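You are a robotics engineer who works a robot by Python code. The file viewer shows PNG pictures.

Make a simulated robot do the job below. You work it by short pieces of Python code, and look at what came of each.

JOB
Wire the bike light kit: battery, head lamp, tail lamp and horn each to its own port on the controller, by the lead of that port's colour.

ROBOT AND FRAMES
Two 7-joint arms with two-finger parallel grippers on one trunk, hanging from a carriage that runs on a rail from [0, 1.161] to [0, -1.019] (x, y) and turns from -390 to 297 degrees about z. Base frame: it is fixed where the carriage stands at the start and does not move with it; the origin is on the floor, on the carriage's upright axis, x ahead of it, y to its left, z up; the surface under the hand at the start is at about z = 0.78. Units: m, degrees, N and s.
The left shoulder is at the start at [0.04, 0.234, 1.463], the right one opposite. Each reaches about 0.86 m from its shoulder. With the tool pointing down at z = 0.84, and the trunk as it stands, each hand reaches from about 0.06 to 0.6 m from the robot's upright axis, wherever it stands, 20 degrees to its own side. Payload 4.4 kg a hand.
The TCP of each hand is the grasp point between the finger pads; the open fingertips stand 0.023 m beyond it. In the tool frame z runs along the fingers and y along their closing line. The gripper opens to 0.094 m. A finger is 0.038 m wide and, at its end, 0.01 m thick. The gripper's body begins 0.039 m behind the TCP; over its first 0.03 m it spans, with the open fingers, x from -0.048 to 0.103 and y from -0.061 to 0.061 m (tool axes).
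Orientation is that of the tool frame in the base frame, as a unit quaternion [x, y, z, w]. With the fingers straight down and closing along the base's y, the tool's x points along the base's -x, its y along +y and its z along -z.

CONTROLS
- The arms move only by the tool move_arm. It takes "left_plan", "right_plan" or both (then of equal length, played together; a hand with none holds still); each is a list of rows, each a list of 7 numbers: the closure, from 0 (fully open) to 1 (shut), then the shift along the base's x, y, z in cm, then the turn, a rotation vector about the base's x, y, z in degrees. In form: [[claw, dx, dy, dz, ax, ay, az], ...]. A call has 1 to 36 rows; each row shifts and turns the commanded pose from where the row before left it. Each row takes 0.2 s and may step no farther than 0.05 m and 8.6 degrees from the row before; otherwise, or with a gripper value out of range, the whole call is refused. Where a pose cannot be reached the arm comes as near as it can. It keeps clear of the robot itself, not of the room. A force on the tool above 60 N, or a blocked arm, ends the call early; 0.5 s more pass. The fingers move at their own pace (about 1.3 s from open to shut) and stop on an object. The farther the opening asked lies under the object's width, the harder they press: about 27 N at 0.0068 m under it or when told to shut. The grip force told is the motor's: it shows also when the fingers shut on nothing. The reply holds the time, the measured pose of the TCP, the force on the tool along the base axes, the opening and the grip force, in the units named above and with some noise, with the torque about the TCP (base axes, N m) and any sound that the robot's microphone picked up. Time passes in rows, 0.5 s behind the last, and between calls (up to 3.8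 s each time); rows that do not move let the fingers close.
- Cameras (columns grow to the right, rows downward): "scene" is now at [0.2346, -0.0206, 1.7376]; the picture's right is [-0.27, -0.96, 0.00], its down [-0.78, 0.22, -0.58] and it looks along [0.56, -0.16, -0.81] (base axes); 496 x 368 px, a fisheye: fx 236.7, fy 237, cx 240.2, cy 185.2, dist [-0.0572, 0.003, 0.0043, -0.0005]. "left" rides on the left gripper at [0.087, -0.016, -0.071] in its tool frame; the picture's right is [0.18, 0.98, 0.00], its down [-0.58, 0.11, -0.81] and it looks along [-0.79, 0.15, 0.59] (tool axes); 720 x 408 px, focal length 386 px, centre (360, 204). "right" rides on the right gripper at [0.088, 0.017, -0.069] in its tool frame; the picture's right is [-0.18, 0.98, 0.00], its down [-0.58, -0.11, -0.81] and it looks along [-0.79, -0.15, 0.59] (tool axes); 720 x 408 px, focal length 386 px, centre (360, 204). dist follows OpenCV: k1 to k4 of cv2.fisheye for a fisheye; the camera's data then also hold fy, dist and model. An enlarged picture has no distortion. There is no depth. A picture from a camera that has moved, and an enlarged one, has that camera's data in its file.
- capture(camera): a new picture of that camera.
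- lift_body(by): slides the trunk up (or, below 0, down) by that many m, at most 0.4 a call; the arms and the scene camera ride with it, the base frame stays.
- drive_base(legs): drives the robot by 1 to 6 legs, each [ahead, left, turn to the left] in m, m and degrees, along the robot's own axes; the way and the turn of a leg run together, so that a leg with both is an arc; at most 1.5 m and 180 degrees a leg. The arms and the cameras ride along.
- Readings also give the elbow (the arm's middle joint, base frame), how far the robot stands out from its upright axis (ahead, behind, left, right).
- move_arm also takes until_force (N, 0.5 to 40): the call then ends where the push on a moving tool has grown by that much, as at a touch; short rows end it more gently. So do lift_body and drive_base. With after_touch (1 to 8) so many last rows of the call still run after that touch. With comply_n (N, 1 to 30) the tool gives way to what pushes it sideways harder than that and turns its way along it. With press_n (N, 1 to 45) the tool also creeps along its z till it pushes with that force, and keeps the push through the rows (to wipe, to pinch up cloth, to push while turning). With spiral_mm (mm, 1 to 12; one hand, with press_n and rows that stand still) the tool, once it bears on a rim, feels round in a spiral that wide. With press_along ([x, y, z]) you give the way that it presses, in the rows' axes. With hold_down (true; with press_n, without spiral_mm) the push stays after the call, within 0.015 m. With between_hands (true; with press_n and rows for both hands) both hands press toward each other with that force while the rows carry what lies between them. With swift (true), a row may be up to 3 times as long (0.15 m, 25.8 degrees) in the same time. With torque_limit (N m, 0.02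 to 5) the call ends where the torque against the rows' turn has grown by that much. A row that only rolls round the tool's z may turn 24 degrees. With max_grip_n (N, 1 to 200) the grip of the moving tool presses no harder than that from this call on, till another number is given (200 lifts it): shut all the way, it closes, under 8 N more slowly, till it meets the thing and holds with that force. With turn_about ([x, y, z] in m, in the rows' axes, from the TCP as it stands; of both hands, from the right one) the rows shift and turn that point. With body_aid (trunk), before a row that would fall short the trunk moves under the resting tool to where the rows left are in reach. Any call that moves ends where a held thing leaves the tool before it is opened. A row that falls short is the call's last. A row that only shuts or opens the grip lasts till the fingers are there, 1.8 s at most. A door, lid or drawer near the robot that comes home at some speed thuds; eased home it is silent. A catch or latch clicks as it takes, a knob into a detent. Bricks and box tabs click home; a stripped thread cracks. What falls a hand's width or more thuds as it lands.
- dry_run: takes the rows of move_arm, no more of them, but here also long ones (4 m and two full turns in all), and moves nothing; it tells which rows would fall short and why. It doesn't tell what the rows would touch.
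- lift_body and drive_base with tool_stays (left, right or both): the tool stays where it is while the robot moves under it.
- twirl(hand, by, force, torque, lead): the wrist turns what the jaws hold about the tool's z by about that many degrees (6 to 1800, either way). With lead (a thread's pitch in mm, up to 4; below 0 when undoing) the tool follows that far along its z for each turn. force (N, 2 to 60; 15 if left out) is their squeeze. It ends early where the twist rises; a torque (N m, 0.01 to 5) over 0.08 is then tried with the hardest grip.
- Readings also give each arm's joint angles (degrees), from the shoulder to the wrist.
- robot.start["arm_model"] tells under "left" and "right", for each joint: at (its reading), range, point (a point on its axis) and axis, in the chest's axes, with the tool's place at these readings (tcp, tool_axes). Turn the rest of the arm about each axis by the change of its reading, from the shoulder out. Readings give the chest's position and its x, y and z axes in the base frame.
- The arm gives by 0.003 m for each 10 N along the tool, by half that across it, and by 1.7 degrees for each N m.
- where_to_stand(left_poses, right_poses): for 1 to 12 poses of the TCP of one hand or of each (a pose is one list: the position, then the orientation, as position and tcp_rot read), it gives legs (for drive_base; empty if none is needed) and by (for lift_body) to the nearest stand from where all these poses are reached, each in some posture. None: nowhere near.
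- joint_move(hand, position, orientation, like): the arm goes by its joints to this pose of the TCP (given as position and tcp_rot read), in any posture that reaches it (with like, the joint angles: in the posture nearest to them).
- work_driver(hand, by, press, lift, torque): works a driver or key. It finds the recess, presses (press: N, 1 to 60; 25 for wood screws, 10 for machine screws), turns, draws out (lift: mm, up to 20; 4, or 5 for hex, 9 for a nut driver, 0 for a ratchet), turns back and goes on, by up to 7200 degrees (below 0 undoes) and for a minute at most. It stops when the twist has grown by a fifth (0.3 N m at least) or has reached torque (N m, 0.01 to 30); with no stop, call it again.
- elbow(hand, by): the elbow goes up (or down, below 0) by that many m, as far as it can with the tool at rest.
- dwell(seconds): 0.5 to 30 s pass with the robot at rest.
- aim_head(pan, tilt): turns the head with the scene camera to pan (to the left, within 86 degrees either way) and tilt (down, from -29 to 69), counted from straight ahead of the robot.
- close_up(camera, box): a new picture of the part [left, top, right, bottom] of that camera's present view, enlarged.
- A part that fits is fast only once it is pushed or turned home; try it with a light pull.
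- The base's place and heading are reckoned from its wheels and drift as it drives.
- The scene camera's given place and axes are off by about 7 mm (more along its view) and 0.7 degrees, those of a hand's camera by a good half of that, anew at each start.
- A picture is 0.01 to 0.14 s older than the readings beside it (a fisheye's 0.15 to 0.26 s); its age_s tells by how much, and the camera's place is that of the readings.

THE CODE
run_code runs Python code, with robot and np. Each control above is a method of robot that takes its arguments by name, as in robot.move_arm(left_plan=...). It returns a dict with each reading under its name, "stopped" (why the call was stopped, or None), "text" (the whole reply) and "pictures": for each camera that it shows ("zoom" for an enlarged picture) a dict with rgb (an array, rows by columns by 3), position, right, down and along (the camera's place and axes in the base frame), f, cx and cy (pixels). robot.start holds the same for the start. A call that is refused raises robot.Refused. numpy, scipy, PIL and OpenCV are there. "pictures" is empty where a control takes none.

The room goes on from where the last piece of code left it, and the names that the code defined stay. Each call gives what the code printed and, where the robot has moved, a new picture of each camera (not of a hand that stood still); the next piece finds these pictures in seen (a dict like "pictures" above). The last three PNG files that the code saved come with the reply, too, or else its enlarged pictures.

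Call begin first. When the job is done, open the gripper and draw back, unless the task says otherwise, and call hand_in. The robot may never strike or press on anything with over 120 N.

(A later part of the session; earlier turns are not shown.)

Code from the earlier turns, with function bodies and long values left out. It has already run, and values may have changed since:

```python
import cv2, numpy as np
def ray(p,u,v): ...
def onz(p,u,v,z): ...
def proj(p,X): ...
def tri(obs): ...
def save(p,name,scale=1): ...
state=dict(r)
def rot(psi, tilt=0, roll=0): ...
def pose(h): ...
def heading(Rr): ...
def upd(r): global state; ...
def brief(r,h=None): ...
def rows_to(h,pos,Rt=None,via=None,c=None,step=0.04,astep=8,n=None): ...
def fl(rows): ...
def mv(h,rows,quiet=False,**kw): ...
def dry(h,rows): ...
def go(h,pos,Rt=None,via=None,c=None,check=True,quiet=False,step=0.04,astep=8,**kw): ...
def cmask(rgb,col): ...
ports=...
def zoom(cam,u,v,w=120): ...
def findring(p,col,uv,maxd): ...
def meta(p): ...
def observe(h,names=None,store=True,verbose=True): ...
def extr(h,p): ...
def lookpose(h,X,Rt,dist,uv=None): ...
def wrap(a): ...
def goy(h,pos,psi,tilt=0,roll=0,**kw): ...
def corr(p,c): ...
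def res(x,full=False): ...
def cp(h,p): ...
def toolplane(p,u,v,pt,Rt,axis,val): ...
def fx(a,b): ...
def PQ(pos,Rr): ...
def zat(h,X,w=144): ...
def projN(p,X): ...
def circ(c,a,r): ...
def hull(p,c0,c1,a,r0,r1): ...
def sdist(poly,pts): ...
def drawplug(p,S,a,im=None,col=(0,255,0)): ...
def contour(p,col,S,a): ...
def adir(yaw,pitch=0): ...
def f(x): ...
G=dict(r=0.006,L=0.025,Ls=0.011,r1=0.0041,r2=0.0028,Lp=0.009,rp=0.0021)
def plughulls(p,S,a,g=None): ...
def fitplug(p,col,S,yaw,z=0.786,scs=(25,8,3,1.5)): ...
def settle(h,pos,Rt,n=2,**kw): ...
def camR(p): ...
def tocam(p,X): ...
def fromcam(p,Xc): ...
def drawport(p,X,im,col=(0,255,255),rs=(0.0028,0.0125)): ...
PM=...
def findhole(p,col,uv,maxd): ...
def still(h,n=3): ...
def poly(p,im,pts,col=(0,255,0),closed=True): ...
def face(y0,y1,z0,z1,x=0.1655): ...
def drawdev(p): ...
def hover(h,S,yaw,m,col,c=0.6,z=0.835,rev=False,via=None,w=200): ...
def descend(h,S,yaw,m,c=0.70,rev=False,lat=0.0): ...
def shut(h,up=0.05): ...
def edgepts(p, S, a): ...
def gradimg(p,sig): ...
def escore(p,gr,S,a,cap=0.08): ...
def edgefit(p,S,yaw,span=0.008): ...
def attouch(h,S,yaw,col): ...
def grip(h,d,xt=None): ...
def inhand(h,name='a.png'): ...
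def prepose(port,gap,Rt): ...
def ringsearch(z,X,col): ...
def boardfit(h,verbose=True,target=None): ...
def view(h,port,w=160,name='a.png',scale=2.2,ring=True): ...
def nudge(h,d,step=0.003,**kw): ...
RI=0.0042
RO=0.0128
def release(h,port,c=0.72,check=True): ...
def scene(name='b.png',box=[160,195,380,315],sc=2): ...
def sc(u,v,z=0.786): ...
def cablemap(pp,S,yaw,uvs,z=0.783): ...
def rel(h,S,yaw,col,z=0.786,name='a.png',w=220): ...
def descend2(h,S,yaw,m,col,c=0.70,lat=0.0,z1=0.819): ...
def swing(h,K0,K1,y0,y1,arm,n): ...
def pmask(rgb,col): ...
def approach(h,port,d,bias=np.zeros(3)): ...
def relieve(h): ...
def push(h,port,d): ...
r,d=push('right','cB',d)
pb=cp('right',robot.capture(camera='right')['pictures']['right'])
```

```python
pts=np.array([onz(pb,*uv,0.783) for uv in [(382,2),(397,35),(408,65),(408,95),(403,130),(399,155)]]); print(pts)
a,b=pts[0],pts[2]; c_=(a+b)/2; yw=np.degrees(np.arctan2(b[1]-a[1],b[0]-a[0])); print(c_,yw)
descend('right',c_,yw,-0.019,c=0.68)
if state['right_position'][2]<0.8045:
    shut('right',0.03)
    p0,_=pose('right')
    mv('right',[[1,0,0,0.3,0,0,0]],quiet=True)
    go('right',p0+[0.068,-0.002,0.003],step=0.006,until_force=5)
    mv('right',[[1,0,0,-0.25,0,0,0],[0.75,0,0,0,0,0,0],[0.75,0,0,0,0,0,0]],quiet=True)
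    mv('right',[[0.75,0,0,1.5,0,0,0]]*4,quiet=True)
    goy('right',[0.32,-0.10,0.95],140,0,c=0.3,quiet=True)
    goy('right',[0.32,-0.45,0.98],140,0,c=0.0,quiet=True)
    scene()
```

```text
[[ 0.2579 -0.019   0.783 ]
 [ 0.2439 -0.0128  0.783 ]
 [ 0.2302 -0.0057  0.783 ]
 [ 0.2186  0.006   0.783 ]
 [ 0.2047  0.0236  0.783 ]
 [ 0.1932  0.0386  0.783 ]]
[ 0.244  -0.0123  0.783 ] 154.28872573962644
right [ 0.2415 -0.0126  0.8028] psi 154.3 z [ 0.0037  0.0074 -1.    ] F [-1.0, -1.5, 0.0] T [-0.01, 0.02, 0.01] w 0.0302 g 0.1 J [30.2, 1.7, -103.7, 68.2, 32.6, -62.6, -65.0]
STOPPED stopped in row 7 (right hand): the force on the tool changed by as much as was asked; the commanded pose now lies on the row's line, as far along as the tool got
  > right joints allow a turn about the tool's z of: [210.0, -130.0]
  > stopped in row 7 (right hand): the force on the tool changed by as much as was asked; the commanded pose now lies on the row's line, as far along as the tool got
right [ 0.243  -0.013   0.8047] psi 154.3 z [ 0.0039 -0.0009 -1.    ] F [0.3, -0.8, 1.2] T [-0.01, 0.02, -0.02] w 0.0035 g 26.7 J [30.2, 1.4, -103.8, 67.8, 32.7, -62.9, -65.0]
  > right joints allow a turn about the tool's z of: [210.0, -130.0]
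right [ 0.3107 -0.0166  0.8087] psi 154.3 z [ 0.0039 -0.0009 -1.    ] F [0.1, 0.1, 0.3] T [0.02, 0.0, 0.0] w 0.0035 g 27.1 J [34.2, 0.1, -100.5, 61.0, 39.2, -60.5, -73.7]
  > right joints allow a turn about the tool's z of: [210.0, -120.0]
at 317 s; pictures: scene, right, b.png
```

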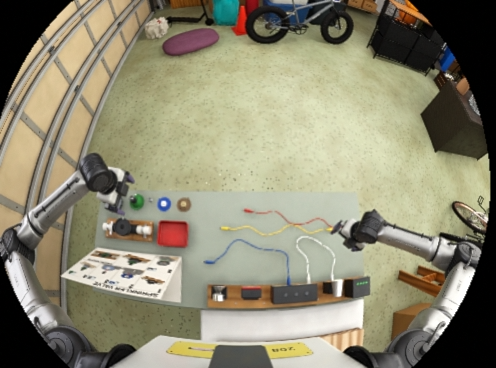

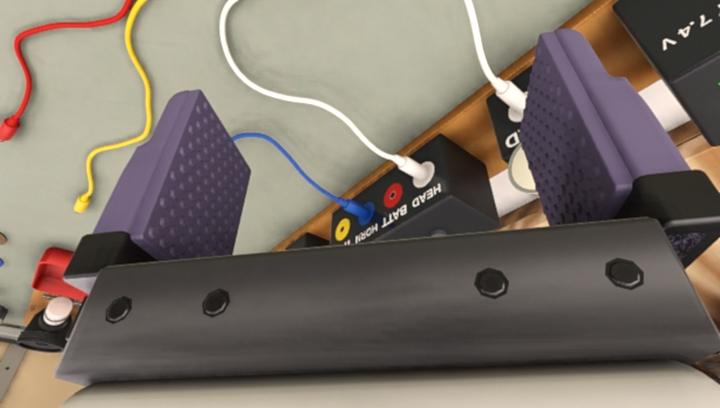

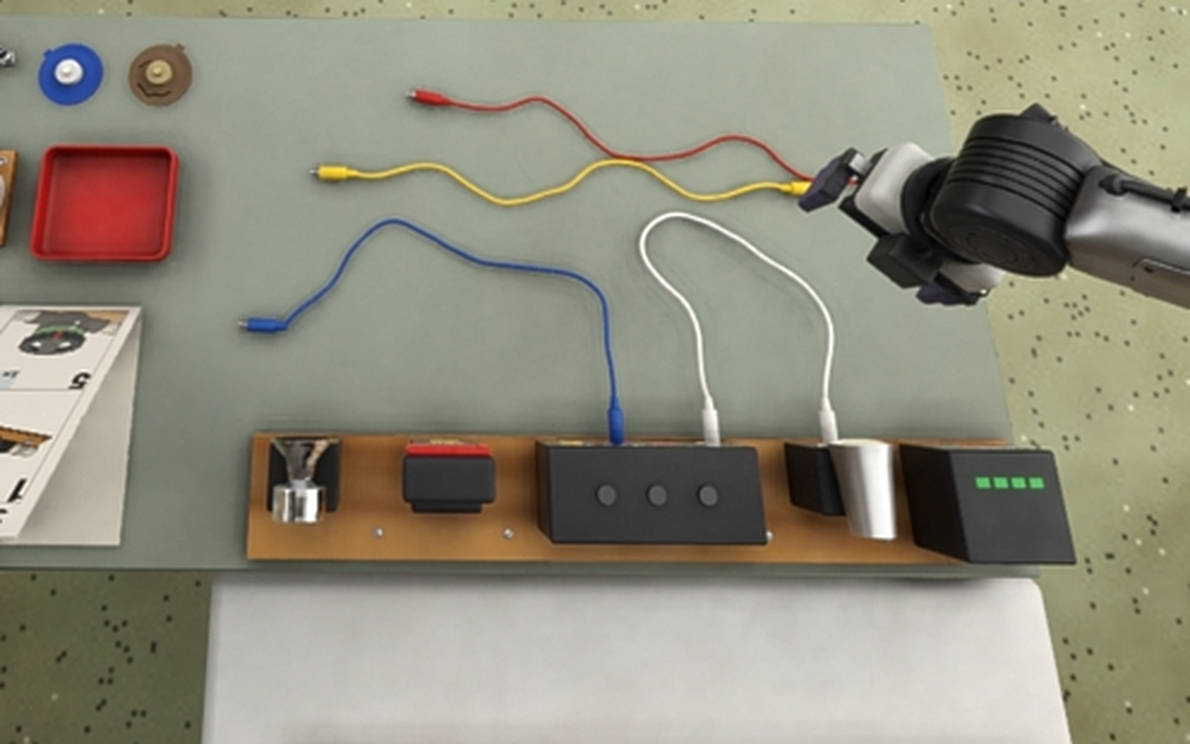

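```python
a,b=sc(249,325),sc(277,325); S=a; yaw=np.degrees(np.arctan2(*(a-b)[[1,0]])); print(S,yaw)
goy('right',[0.32,-0.42,1.03],130,0,quiet=True)
r=upd(robot.drive_base(legs=[[0,-0.22,0]])); print(state['robot x, y, heading'],r['stopped'])
upd(robot.dwell(seconds=1))
goy('left',[0.30,0.0,1.0],-90,0,c=0.5); print(state['left_elbow'])
goy('left',[0.26,0.01,0.90],-90,0,c=0.5); print(state['left_elbow'])
```

```text
[0.2591 0.0591 0.786 ] 89.86200644031129
[0.0001, -0.293, -0.2] None
left [ 0.3    -0.0005  0.9997] psi -90.2 z [ 0.0014  0.0042 -1.    ] F [-0.7, -0.4, 0.3] T [0.02, 0.02, -0.03] w 0.0473 g 0.1 J [26.9, 61.8, -73.6, 120.7, 43.7, -71.3, -27.3]
  > left joints allow a turn about the tool's z of: [170.0, -280.0]
[0.1413, 0.2558, 1.2875]
left [0.2601 0.0107 0.9002] psi -90.0 z [ 0.0028 -0.0028 -1.    ] F [-0.2, -0.1, 0.6] T [-0.01, 0.03, -0.03] w 0.0473 g 0.1 J [18.5, 57.2, -76.9, 107.9, 34.8, -58.9, -27.6]
  > left joints allow a turn about the tool's z of: [180.0, -280.0]
[0.1191, 0.2372, 1.2498]
at 324 s; pictures: scene, right, left
```

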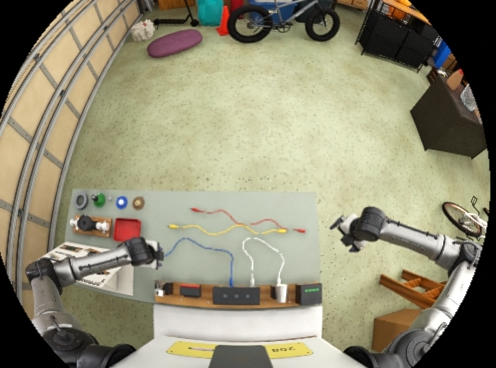

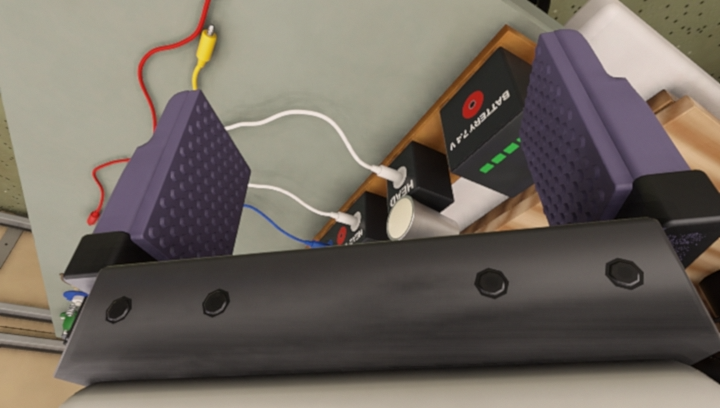

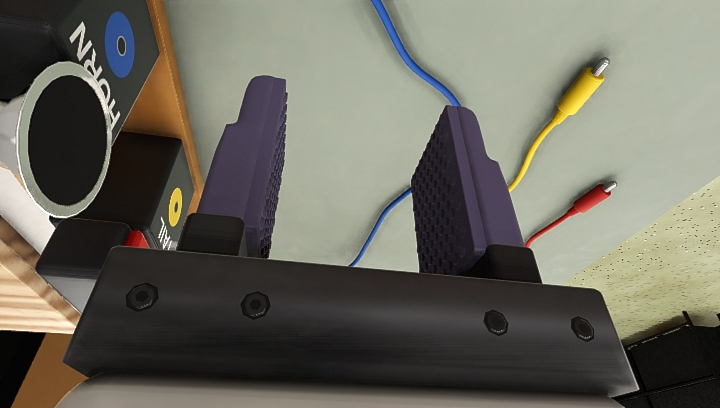

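```python
goy('left',[0.26,0.04,0.85],-90,-20,c=0.5); print(state['left_elbow'])
zz=zat('left',S-adir(yaw)*0.013,w=220)
S,yaw,im=fitplug(zz,'blue',S,yaw); S,yaw,im=edgefit(zz,S,yaw,span=0.002); print(S,yaw); save(im,'a.png')
pp=cp('left',robot.capture(camera='left')['pictures']['left'])
```

```text
left [0.2603 0.0395 0.8489] psi -90.0 z [-0.0042  0.3441 -0.9389] F [-0.3, -0.4, 0.3] T [-0.04, -0.02, -0.01] w 0.0473 g 0.0 J [18.5, 48.6, -80.1, 96.2, 23.1, -73.4, -22.9]
  > left joints allow a turn about the tool's z of: [180.0, -270.0]
[0.132, 0.2007, 1.2079]
[0.2596 0.0561 0.786 ] 87.91829596776314
at 325 s; pictures: scene, left, a.png
```

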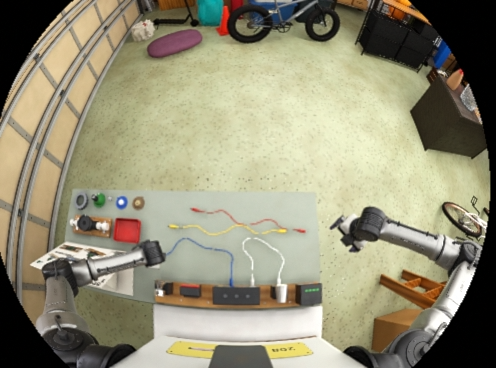

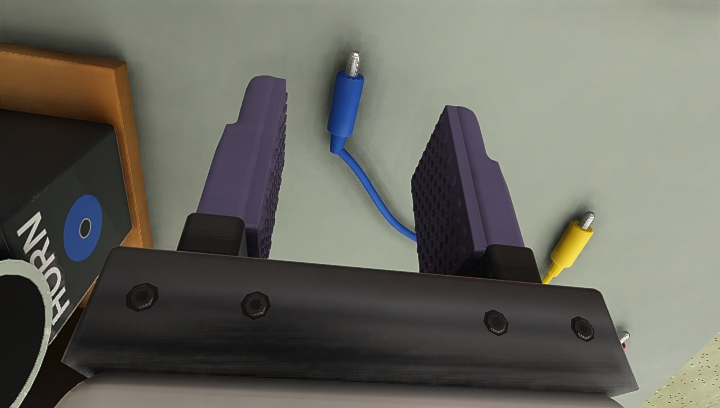

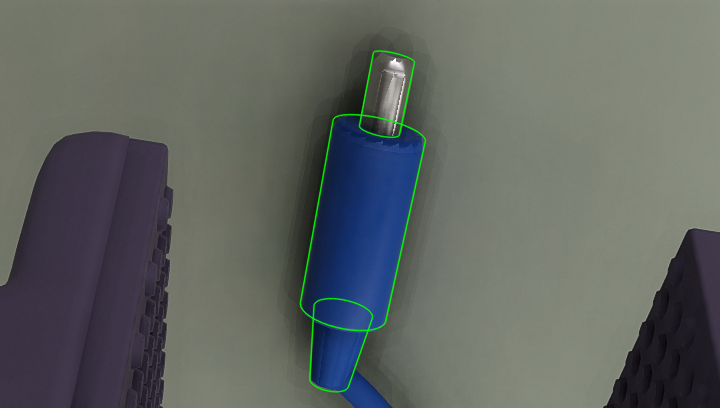

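```python
cablemap(pp,S,yaw,[(340,152),(355,170),(370,190),(385,212)])
descend('left',S,yaw,0.014,c=0.52,rev=True,lat=-0.002); print(state['left_elbow'])
def attouch_rev(h,S,yaw,col):
    zz=zat(h,S-adir(yaw)*0.010,w=300)
    S2,y2,im=fitplug(zz,col,S,yaw); S2,y2,im=edgefit(zz,S2,y2,span=0.002); save(im,'a.png')
    pt,Rt=pose(h); d=Rt.inv().apply(S2-pt)
    print('shoulder in tool',d*1000,'yaw off %.1f'%wrap(y2+180-heading(Rt)))
    return S2,y2,d,zz
S2,y2,d,zt=attouch_rev('left',S,yaw,'blue')
```

```text
(340, 152) along -37.0 lat(left+) -2.3
(355, 170) along -45.1 lat(left+) -11.3
(370, 190) along -54.9 lat(left+) -21.1
(385, 212) along -66.7 lat(left+) -32.0
left [0.263  0.0232 0.8036] psi -91.6 z [ 0.007  -0.0043 -1.    ] F [-0.6, 0.4, -0.6] T [0.01, 0.04, 0.01] w 0.0453 g 0.2 J [17.2, 48.2, -79.9, 86.8, 34.6, -46.6, -34.2]
STOPPED stopped in row 9 (left hand): the force on the tool changed by as much as was asked; the commanded pose now lies on the row's line, as far along as the tool got
  > left joints allow a turn about the tool's z of: [190.0, -290.0]
  > stopped in row 9 (left hand): the force on the tool changed by as much as was asked; the commanded pose now lies on the row's line, as far along as the tool got
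[0.1288, 0.1966, 1.2057]
shoulder in tool [30.9146 -4.7566 17.4386] yaw off -1.0
at 329 s; pictures: scene, left, a.png
```

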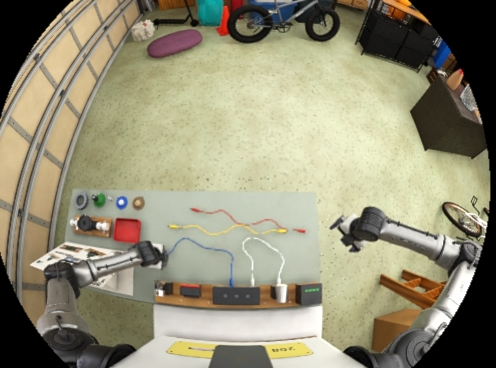

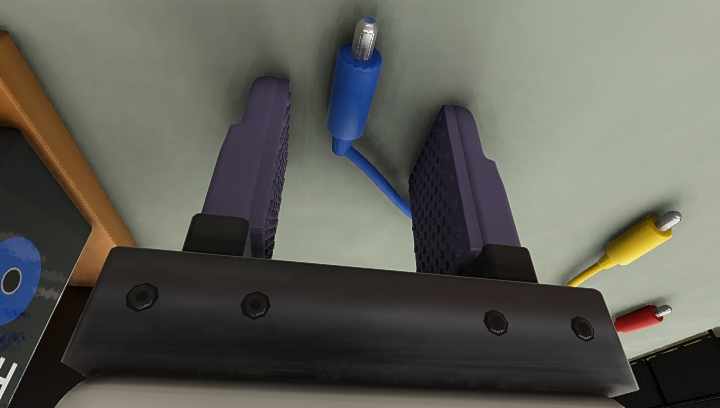

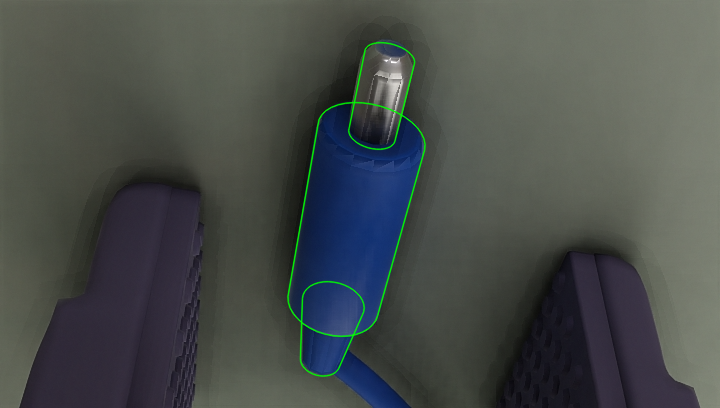

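```python
ax=adir(y2); ly=np.array([-ax[1],ax[0],0])
cs=[onz(zt,*uv,0.7812)-S2 for uv in [(200,190),(570,252)]]
print([(round(c@ax*1000,1),round(c@ly*1000,1)) for c in cs])
m_now=-np.mean([c@ax for c in cs]); lat=np.mean([c@ly for c in cs]); print(m_now,lat)
sh=(-ax*(0.0138-m_now)-ly*lat*0.5)*100
mv('left',[[0.52,0,0,0.05,0,0,0],[0.52,sh[0],sh[1],0,0,0,-0.5]],quiet=True)
mv('left',[[0.65,0,0,0,0,0,0],[0.75,0,0,0,0,0,0],[1,0,0,0,0,0,0],[1,0,0,0,0,0,0]])
zz=zat('left',S2-adir(y2)*0.005,w=300); S3,y3,im=fitplug(zz,'blue',S2,y2); S3,y3,im=edgefit(zz,S3,y3,span=0.002); save(im,'a.png')
pt,Rt=pose('left'); print(Rt.inv().apply(S3-pt),wrap(y3+180-heading(Rt)))
```

```text
[(np.float64(-14.6), np.float64(18.4)), (np.float64(-14.4), np.float64(-29.2))]
0.014480737156450563 -0.005405812570423326
left [0.2592 0.0249 0.804 ] psi -92.3 z [ 0.0056 -0.0029 -1.    ] F [-0.1, -0.4, 0.3] T [-0.01, 0.02, 0.04] w 0.0107 g 27.1 J [17.1, 48.5, -80.0, 87.1, 34.4, -46.4, -34.4]
  > left joints allow a turn about the tool's z of: [190.0, -290.0]
[0.0337 0.0023 0.0179] -0.9837622447482772
at 332 s; pictures: scene, left, a.png
```

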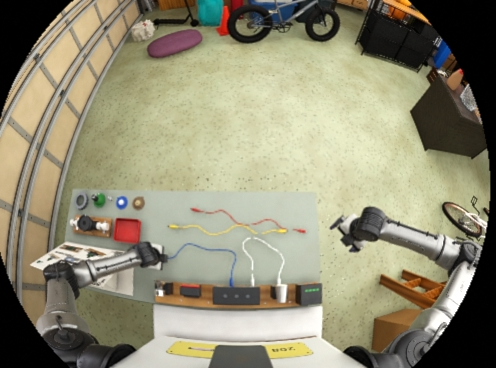

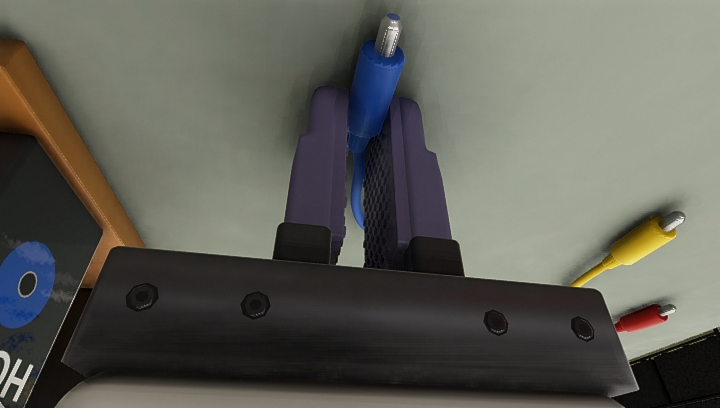

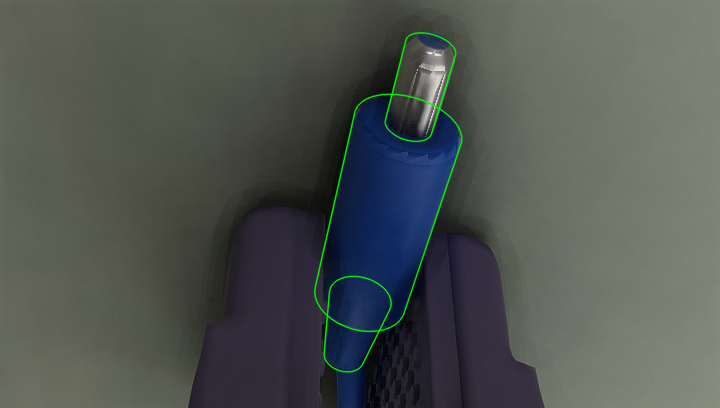

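```python
HL=dict(S=tocam(zz,S3),a=camR(zz).T@adir(y3),tool=np.array([0.0335,0.0,0.0175]),yaw=-1.0)
mv('left',[[1,0,-0.2,1.0,0,0,0]]*8,quiet=True)
RtL=rot(1.0,0,20)
def preL(port,gap,Rt): return PM[port]+[gap,0,0]-Rt.apply(HL['tool']+[0.010,0,0])
goy('left',[0.265,-0.005,0.90],1.0,0,step=0.015,astep=6,quiet=True)
go('left',preL('horn',0.025,RtL)+[0,0,0.05],RtL,step=0.012,astep=5); print(state['left_elbow'])
Ro=rot(125,33); po=lookpose('right',PM['horn']+[0.01,0,0],Ro,0.29); print(po)
goy('right',[0.32,-0.35,0.98],125,20,quiet=True)
goy('right',po,125,33)
```

```text
left [ 0.2352 -0.0088  0.8956] psi 0.9 z [-0.0107  0.3425 -0.9395] F [-0.2, -0.4, -1.0] T [0.02, 0.0, 0.0] w 0.0107 g 26.9 J [2.2, 44.2, -59.0, 108.6, 14.5, -89.0, 61.0]
  > left joints allow a turn about the tool's z of: [280.0, -180.0]
[0.0692, 0.1832, 1.1782]
[ 0.2704 -0.1409  0.9008]
right [ 0.2708 -0.1418  0.9005] psi 124.5 z [-0.3074  0.4495 -0.8387] F [0.2, -0.5, 0.2] T [0.01, -0.03, -0.01] w 0.094 g 0.0 J [31.5, 2.2, -87.6, 73.2, 62.0, -54.8, -59.7]
  > right joints allow a turn about the tool's z of: [150.0, -120.0]
at 342 s; pictures: scene, right, left
```

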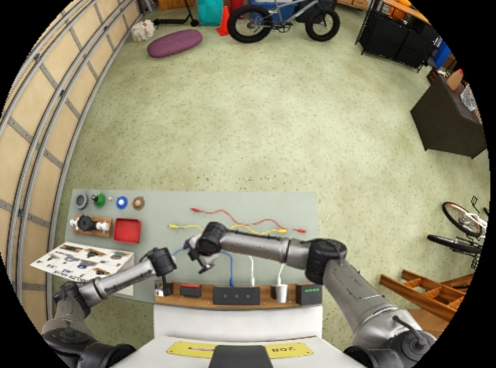

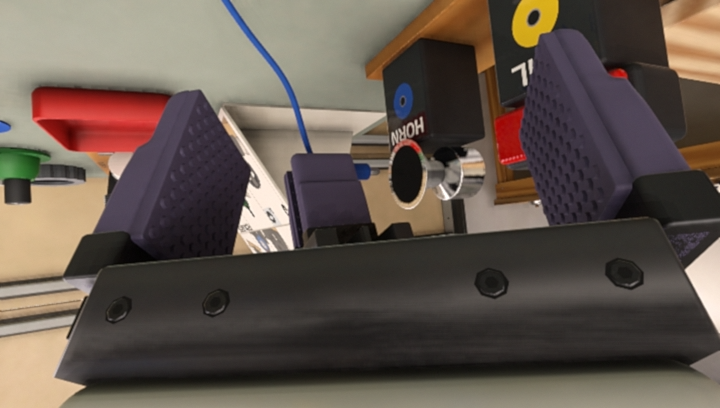

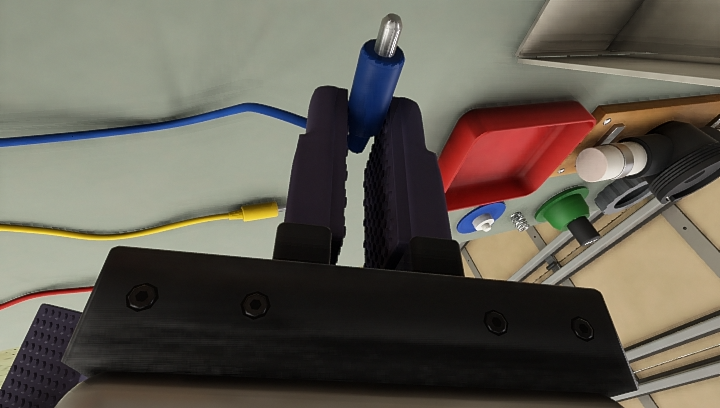

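```python
r=upd(robot.elbow(hand='left',by=0.05)); brief(r,'left'); print(state['left_elbow'])
go('left',preL('horn',0.015,RtL),RtL,step=0.006,until_force=3); print(state['left_elbow'])
mv('left',still('left'),quiet=True)
z=zat('right',PM['horn']+[0.015,0,0],w=144); save(z['rgb'][::-1,::-1],'a.png',1.5)
```

```text
left [ 0.2353 -0.0093  0.8951] psi 0.9 z [-0.0107  0.3444 -0.9388] F [-0.3, -0.4, -0.4] T [-0.01, -0.02, -0.01] w 0.0107 g 26.8 J [29.3, 48.6, -95.5, 108.6, 25.8, -81.3, 81.4]
[0.1712, 0.2009, 1.2284]
left [ 0.2245 -0.0095  0.8436] psi 1.1 z [-0.0012  0.3444 -0.9388] F [0.0, -0.1, 0.0] T [0.0, -0.01, -0.01] w 0.0107 g 27.0 J [26.4, 44.6, -96.9, 99.2, 22.9, -75.2, 82.2]
  > left joints allow a turn about the tool's z of: [280.0, -170.0]
[0.165, 0.1782, 1.2037]
at 347 s; pictures: scene, left, a.png
```

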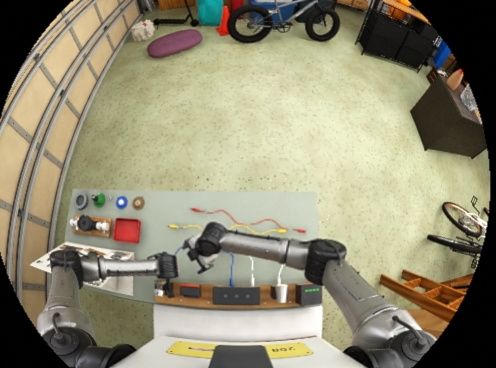

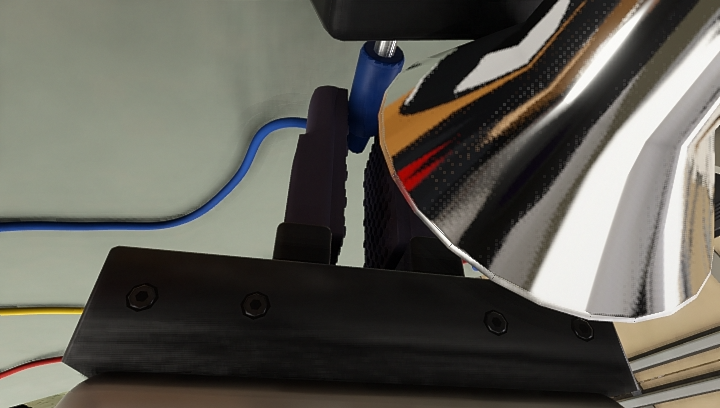

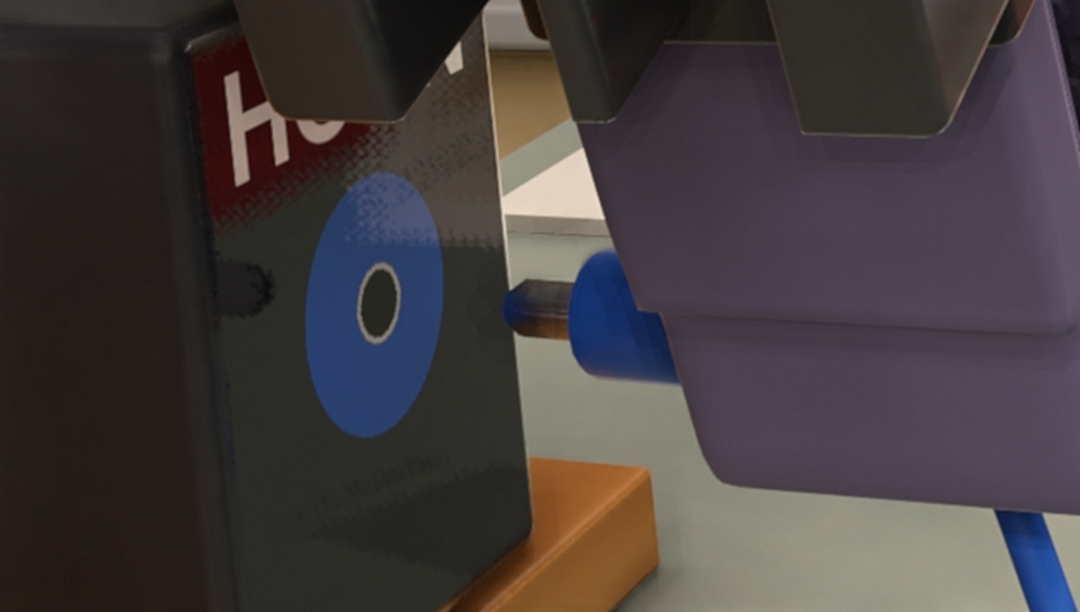

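```python
def frontpts(p,S,a,back=0.006):
    Hb=hull(p,S,S-a*0.02,a,G['r'],G['r']); Hp=hull(p,S,S+a*0.008,a,G['rp'],G['rp'])
    s2=projN(p,[S,S-a*back]); dirv=s2[1]-s2[0]; L=np.linalg.norm(dirv); dirv/=L
    out=[]
    for k,H in enumerate((Hb,Hp)):
        B=np.roll(H,-1,0)
        for A_,B_ in zip(H,B):
            l=np.linalg.norm(B_-A_);n=max(1,int(l/2));t=(B_-A_)/max(l,1e-9)
            for i in range(n): out.append([*(A_+(B_-A_)*(i+.5)/n),t[1],-t[0],l/n,k])
    o=np.array(out); along=(o[:,:2]-s2[0])@dirv
    tipl=(projN(p,[S+a*0.007])[0]-s2[0])@dirv
    keep=np.where(o[:,5]==0,along<L,(sdist(Hb,o[:,:2])>0)&(along>tipl))
    return o[keep]
def watch(h,port,S0,a,name='a.png'):
    z=zat(h,PM[port]+[0.012,0,0],w=120)
    b=findhole(z,ports[port][1],proj(z,PM[port]),150)
    if b: C=np.array(b[:2])
    else:
        X,_=ringsearch(z,PM[port],ports[port][1]); C=proj(z,X)
    off=C-proj(z,PM[port])
    z=dict(z,cx=z['cx']+off[0],cy=z['cy']+off[1])   # port now projects where it is seen
    o=frontpts(z,S0,a); gr=gradimg(z,1.2)
    def scr(du,dv):
        mx=(o[:,0]+du-.5).astype(np.float32)[None];my=(o[:,1]+dv-.5).astype(np.float32)[None]
        v=np.linalg.norm(cv2.remap(gr[0],mx,my,cv2.INTER_LINEAR)[0]*o[:,2:3]+cv2.remap(gr[1],mx,my,cv2.INTER_LINEAR)[0]*o[:,3:4],axis=1)
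        return (np.tanh(v/0.12)*o[:,4]).sum()
    bb=max((scr(u,v),u,v) for u in range(-36,37) for v in range(-36,37))
    bb=max((scr(u,v),u,v) for u in bb[1]+np.arange(-1,1.1,.25) for v in bb[2]+np.arange(-1,1.1,.25))
    uv=proj(z,S0)+bb[1:]; oo,dd=ray(z,*uv); S=oo+dd*((S0-oo)@dd)
    im=drawplug(z,S,a,(255*(z['rgb']/255.)**0.7).astype(np.uint8)); drawport(z,PM[port],im,rs=(RI,RO))
    print('shift px',bb[1:],'S-port (nearest on ray)',(S-PM[port])*1000,'ray',dd)
    return (z,*uv),im[::-1,::-1]
pt,Rt=pose('left'); S0=pt+Rt.apply(HL['tool']); aL=np.array([-1.,0,0]); print((S0-PM['horn'])*1000)
w1,im1=watch('right','horn',S0,aL)
Ro2=rot(103,33); po2=lookpose('right',PM['horn']+[0.01,0,0],Ro2,0.31); print(po2)
Ro3=rot(143,33); po3=lookpose('right',PM['horn']+[0.01,0,0],Ro3,0.29); print(po3)
goy('right',po3,143,33,step=0.02,astep=5); mv('right',still('right'),quiet=True)
w3,im3=watch('right','horn',S0,aL)
X,res_=tri([w1,w3]); print((X-PM['horn'])*1000,res_)
save(np.vstack([im1,im3]),'a.png',1.4)
```

```text
[24.1569  0.0461 -0.9004]
shift px (np.float64(-0.75), np.float64(11.5)) S-port (nearest on ray) [24.1532  0.5166  0.3231] ray [-0.4547  0.8308 -0.3208]
[ 0.2152 -0.185   0.9066]
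[ 0.3081 -0.1052  0.9008]
right [ 0.3072 -0.1045  0.901 ] psi 143.1 z [-0.4385  0.3319 -0.8352] F [0.4, 0.4, -0.4] T [-0.02, 0.0, 0.01] w 0.094 g 0.1 J [36.8, -10.4, -87.0, 51.4, 75.1, -63.4, -87.9]
  > right joints allow a turn about the tool's z of: [210.0, -80.0]
shift px (np.float64(-5.75), np.float64(10.75)) S-port (nearest on ray) [24.4142  0.8732  0.1495] ray [-0.6981  0.6357 -0.3296]
[23.5154  1.694  -0.2027] [array([-0.1, -0.6]), array([0. , 0.6])]
at 349 s; pictures: scene, right, a.png
```

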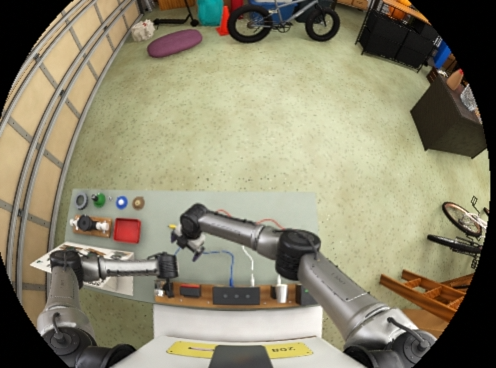

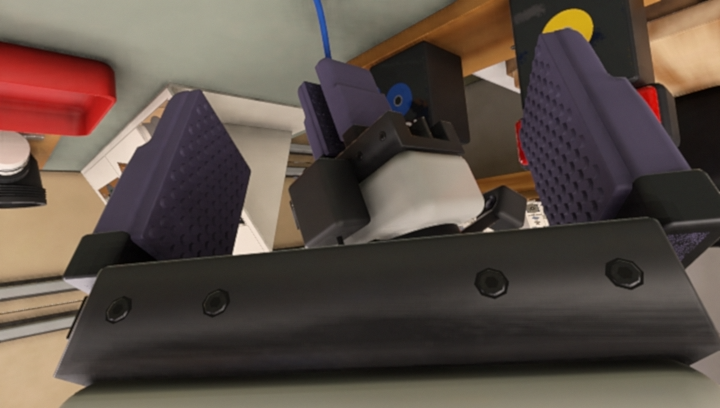

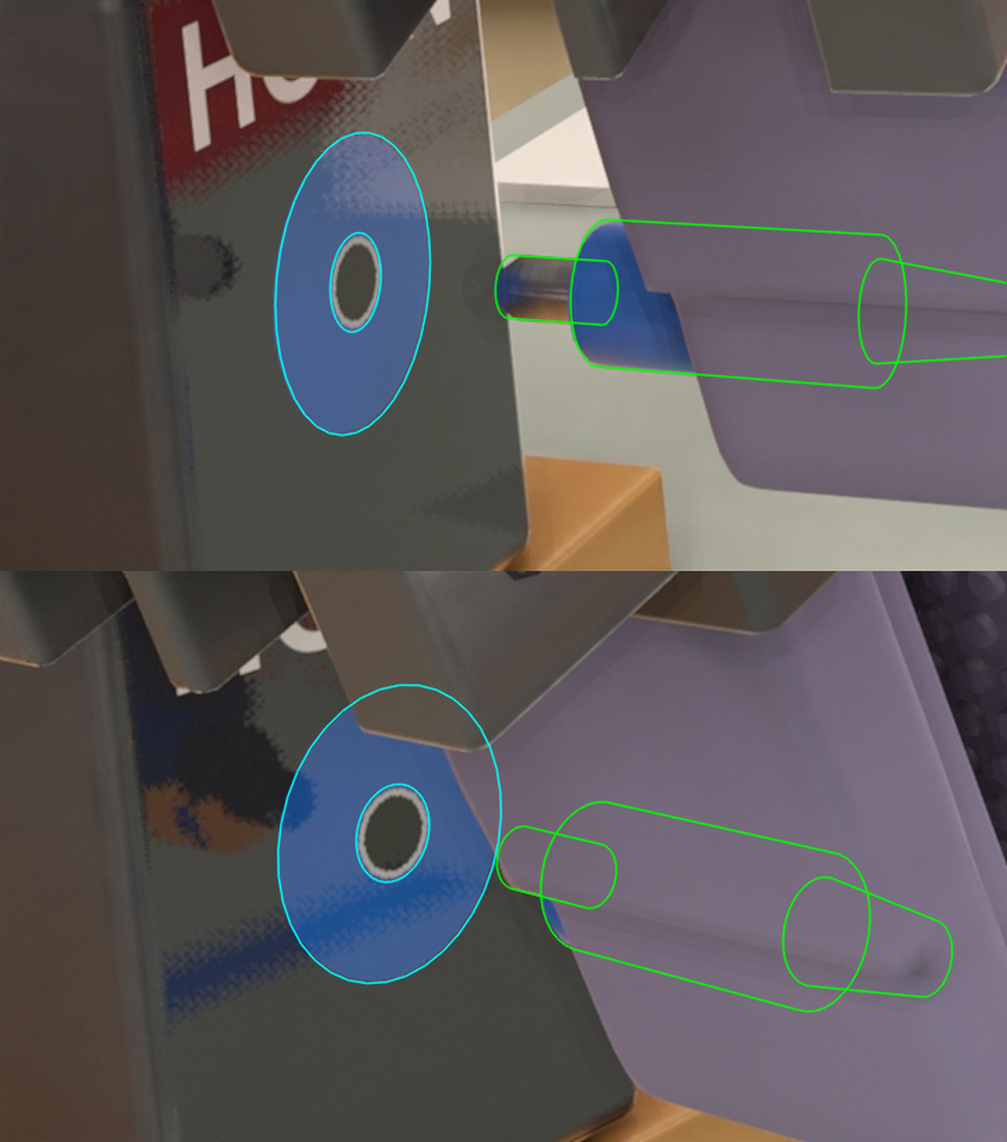

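```python
Ro2=rot(106,33); po2=lookpose('right',PM['horn']+[0.01,0,0],Ro2,0.36); print(po2)
goy('right',[0.30,-0.20,0.93],125,33,step=0.02,astep=5,quiet=True)
goy('right',po2,106,33,step=0.02,astep=5); mv('right',still('right'),quiet=True)
w2,im2=watch('right','horn',S0,aL)
X,res_=tri([w1,w2]); print((X-PM['horn'])*1000,res_)
save(im2,'a.png',1.4)
```

```text
[ 0.2345 -0.2296  0.9211]
right [ 0.2352 -0.23    0.9218] psi 105.7 z [-0.1503  0.5252 -0.8376] F [0.3, -0.3, 0.4] T [0.02, 0.01, 0.0] w 0.094 g 0.1 J [23.6, 19.7, -84.1, 97.5, 43.6, -52.6, -33.5]
  > right joints allow a turn about the tool's z of: [200.0, -230.0]
shift px (np.float64(28.5), np.float64(32.25)) S-port (nearest on ray) [20.2436  0.8896  3.9713] ray [-0.1783  0.9355 -0.3052]
[18.6109 10.6186 -1.3727] [array([ 1.9, 17.5]), array([ -2.9, -13.7])]
at 353 s; pictures: scene, right, a.png
```

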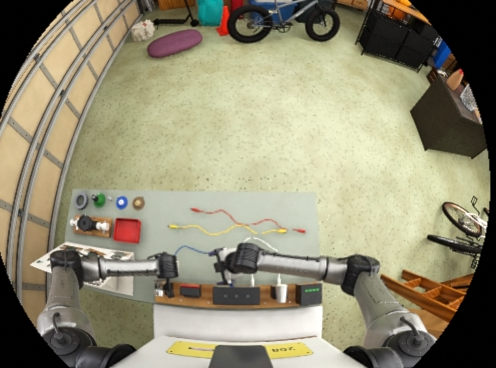

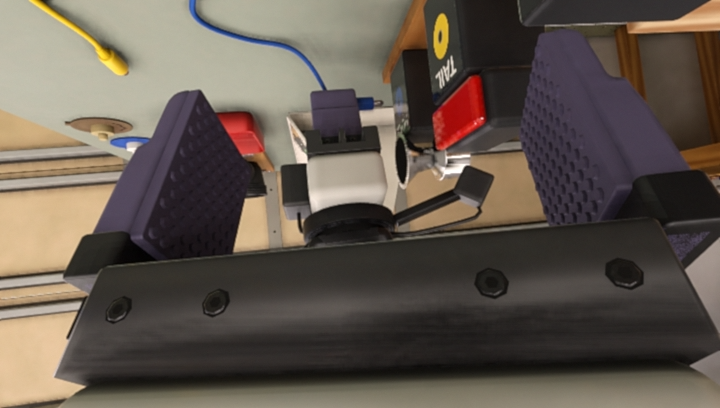

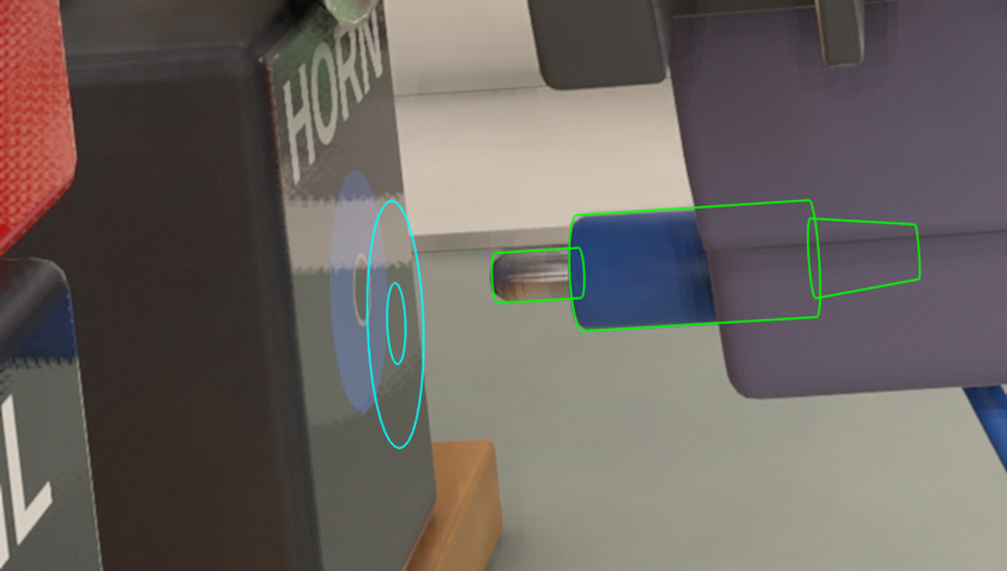

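```python
z2=dict(w2[0]); z2['cx']+=35.5/1.4; z2['cy']+=33/1.4
X,res_=tri([w1,(z2,w2[1],w2[2])]); print((X-PM['horn'])*1000,res_)
im=drawplug(z2,X,aL,(255*(z2['rgb']/255.)**0.7).astype(np.uint8)); drawport(z2,PM['horn'],im,rs=(RI,RO)); save(im[::-1,::-1][100:320,200:520],'a.png',3)
```

```text
[23.538   1.6412 -0.1036] [array([0. , 0.1]), array([-0., -0.])]
at 353 s; pictures: a.png
```

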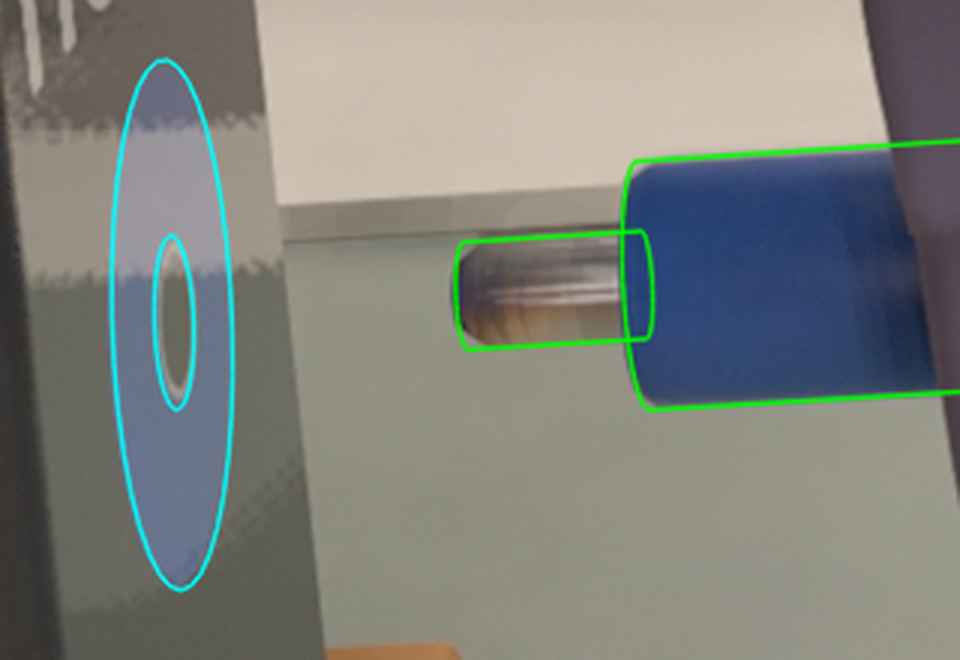

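```python
goy('right',po+[0.005,-0.02,0.005],124,33,step=0.02,astep=5,quiet=True)
nudge('left',[-0.011,-0.0016,0.0001],step=0.002,until_force=3); mv('left',still('left'),quiet=True)
S0=PM['horn']+[0.0125,0,0]
w,im1=watch('right','horn',S0,aL)
if np.linalg.norm(proj(w[0],S0)-w[1:])<9:
    r=mv('left',[[1,-0.06,0,0,0,0,0]]*16,until_force=3.5,quiet=True); mv('left',still('left',4))
z=zat('right',PM['horn']+[0.012,0,0],w=120)
save(np.vstack([im1,(255*(z['rgb'][::-1,::-1]/255.)**0.7).astype(np.uint8)]),'a.png',1.4)
```

```text
left [ 0.214  -0.0104  0.8442] psi 1.1 z [-0.0012  0.3444 -0.9388] F [-0.8, 0.2, 0.1] T [0.02, -0.01, 0.03] w 0.0107 g 27.4 J [25.4, 44.6, -97.1, 99.9, 21.8, -75.6, 83.3]
  > left joints allow a turn about the tool's z of: [280.0, -170.0]
shift px (np.float64(-0.75), np.float64(-5.0)) S-port (nearest on ray) [12.6191 -0.1577 -0.595 ] ray [-0.476   0.8218 -0.3132]
left [ 0.2077 -0.0099  0.8448] psi 1.1 z [-0.0012  0.3444 -0.9388] F [2.7, 0.7, -0.9] T [0.0, -0.08, -0.02] w 0.0107 g 26.7 J [24.7, 45.0, -97.2, 100.5, 21.0, -75.7, 83.8]
  > left joints allow a turn about the tool's z of: [280.0, -170.0]
at 361 s; pictures: scene, right, left, a.png
```

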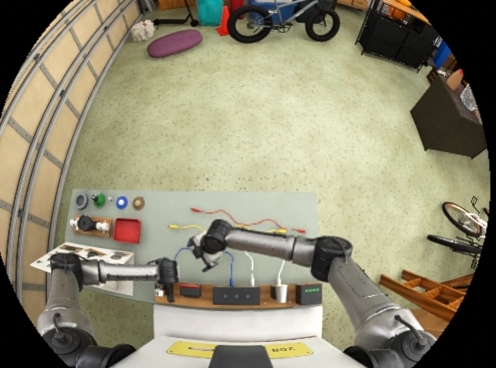

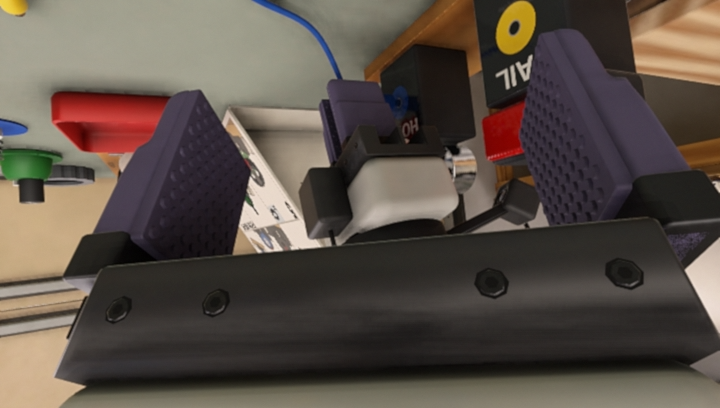

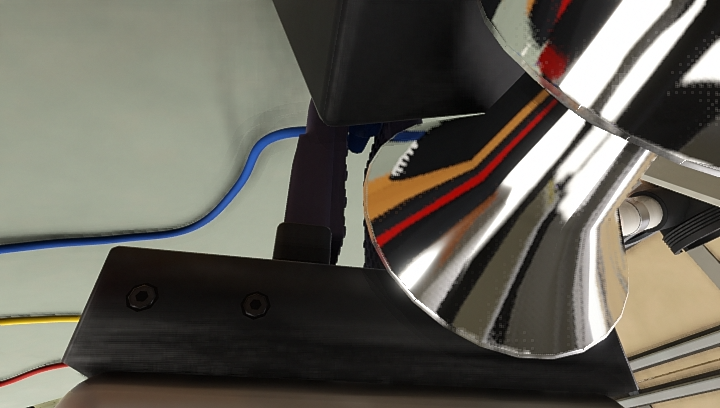

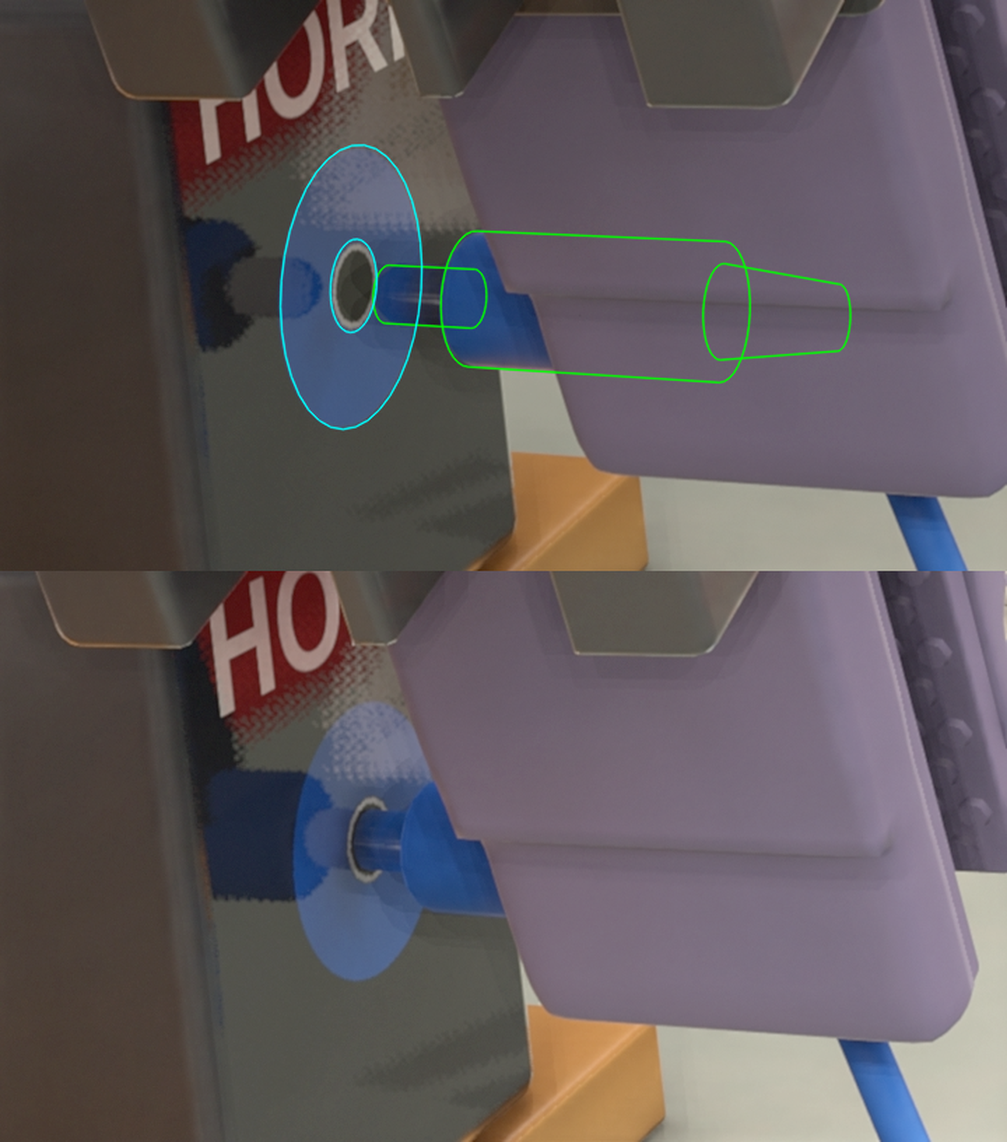

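```python
r=mv('left',[[1,-0.06,0,0,0,0,0]]*25,until_force=13)
z=zat('right',PM['horn']+[0.012,0,0],w=120)
save((255*(z['rgb'][::-1,::-1]/255.)**0.7).astype(np.uint8),'a.png',1.4)
```

```text
left [ 0.2007 -0.0097  0.8447] psi 1.1 z [ 0.009   0.3445 -0.9387] F [11.0, 1.8, 0.7] T [0.02, -0.17, -0.1] w 0.0107 g 26.5 J [23.6, 45.3, -97.3, 101.3, 19.2, -76.1, 85.0]
  > left joints allow a turn about the tool's z of: [290.0, -170.0]
  > heard: snap
at 366 s; pictures: scene, left, a.png
```

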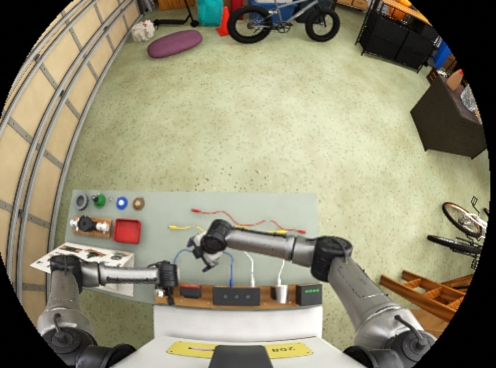

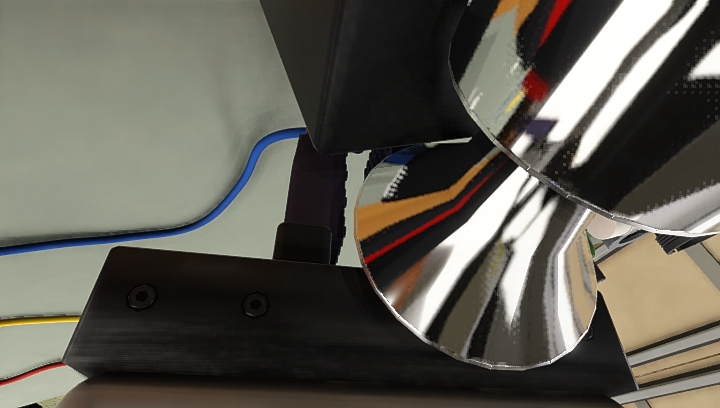

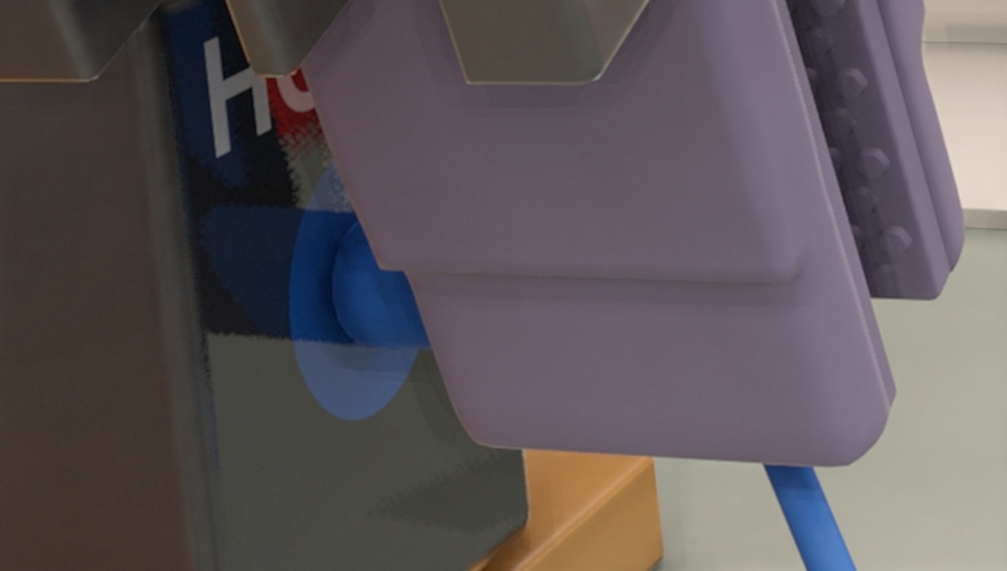

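```python
goy('right',[0.30,-0.25,0.95],125,25,step=0.025,quiet=True)
if release('left','horn',check=False):
    goy('left',[0.28,0.0,0.98],0,0,step=0.02,astep=5,quiet=True)
    goy('left',[0.38,0.10,1.10],-60,0,c=0.0,quiet=True); print(state['left_elbow'])
    save(zat('right',PM['horn']+[0.012,0,0],w=120)['rgb'][::-1,::-1],'a.png')
    goy('right',[0.32,-0.62,1.02],130,0,c=0.0,quiet=True)
    scene(box=[120,195,340,315])
```

```text
[0.2008, -0.0097, 0.8444] [6.8, 0.5, 0.6] []
[0.2009, -0.0097, 0.8442] [0.1, 2.2, -0.6] []
[0.2001, -0.0104, 0.8443] [-3.0, 2.4, -0.1] []
left [ 0.2018 -0.0114  0.8459] psi 0.8 z [-0.0044  0.3426 -0.9395] F [0.1, -0.1, -0.2] T [0.0, 0.05, -0.01] w 0.0271 g 0.0 J [23.9, 45.0, -96.9, 101.0, 20.3, -76.2, 84.0]
  > left joints allow a turn about the tool's z of: [290.0, -170.0]
left [ 0.2124 -0.0284  0.8886] psi 0.8 z [-0.0044  0.3426 -0.9395] F [0.3, 0.6, -0.9] T [0.0, 0.0, -0.01] w 0.0271 g 0.0 J [26.0, 46.6, -95.1, 109.3, 22.5, -83.5, 83.7]
  > left joints allow a turn about the tool's z of: [290.0, -170.0]
[0.1509, 0.2928, 1.3969]
at 383 s; pictures: scene, right, left, a.png, b.png
```

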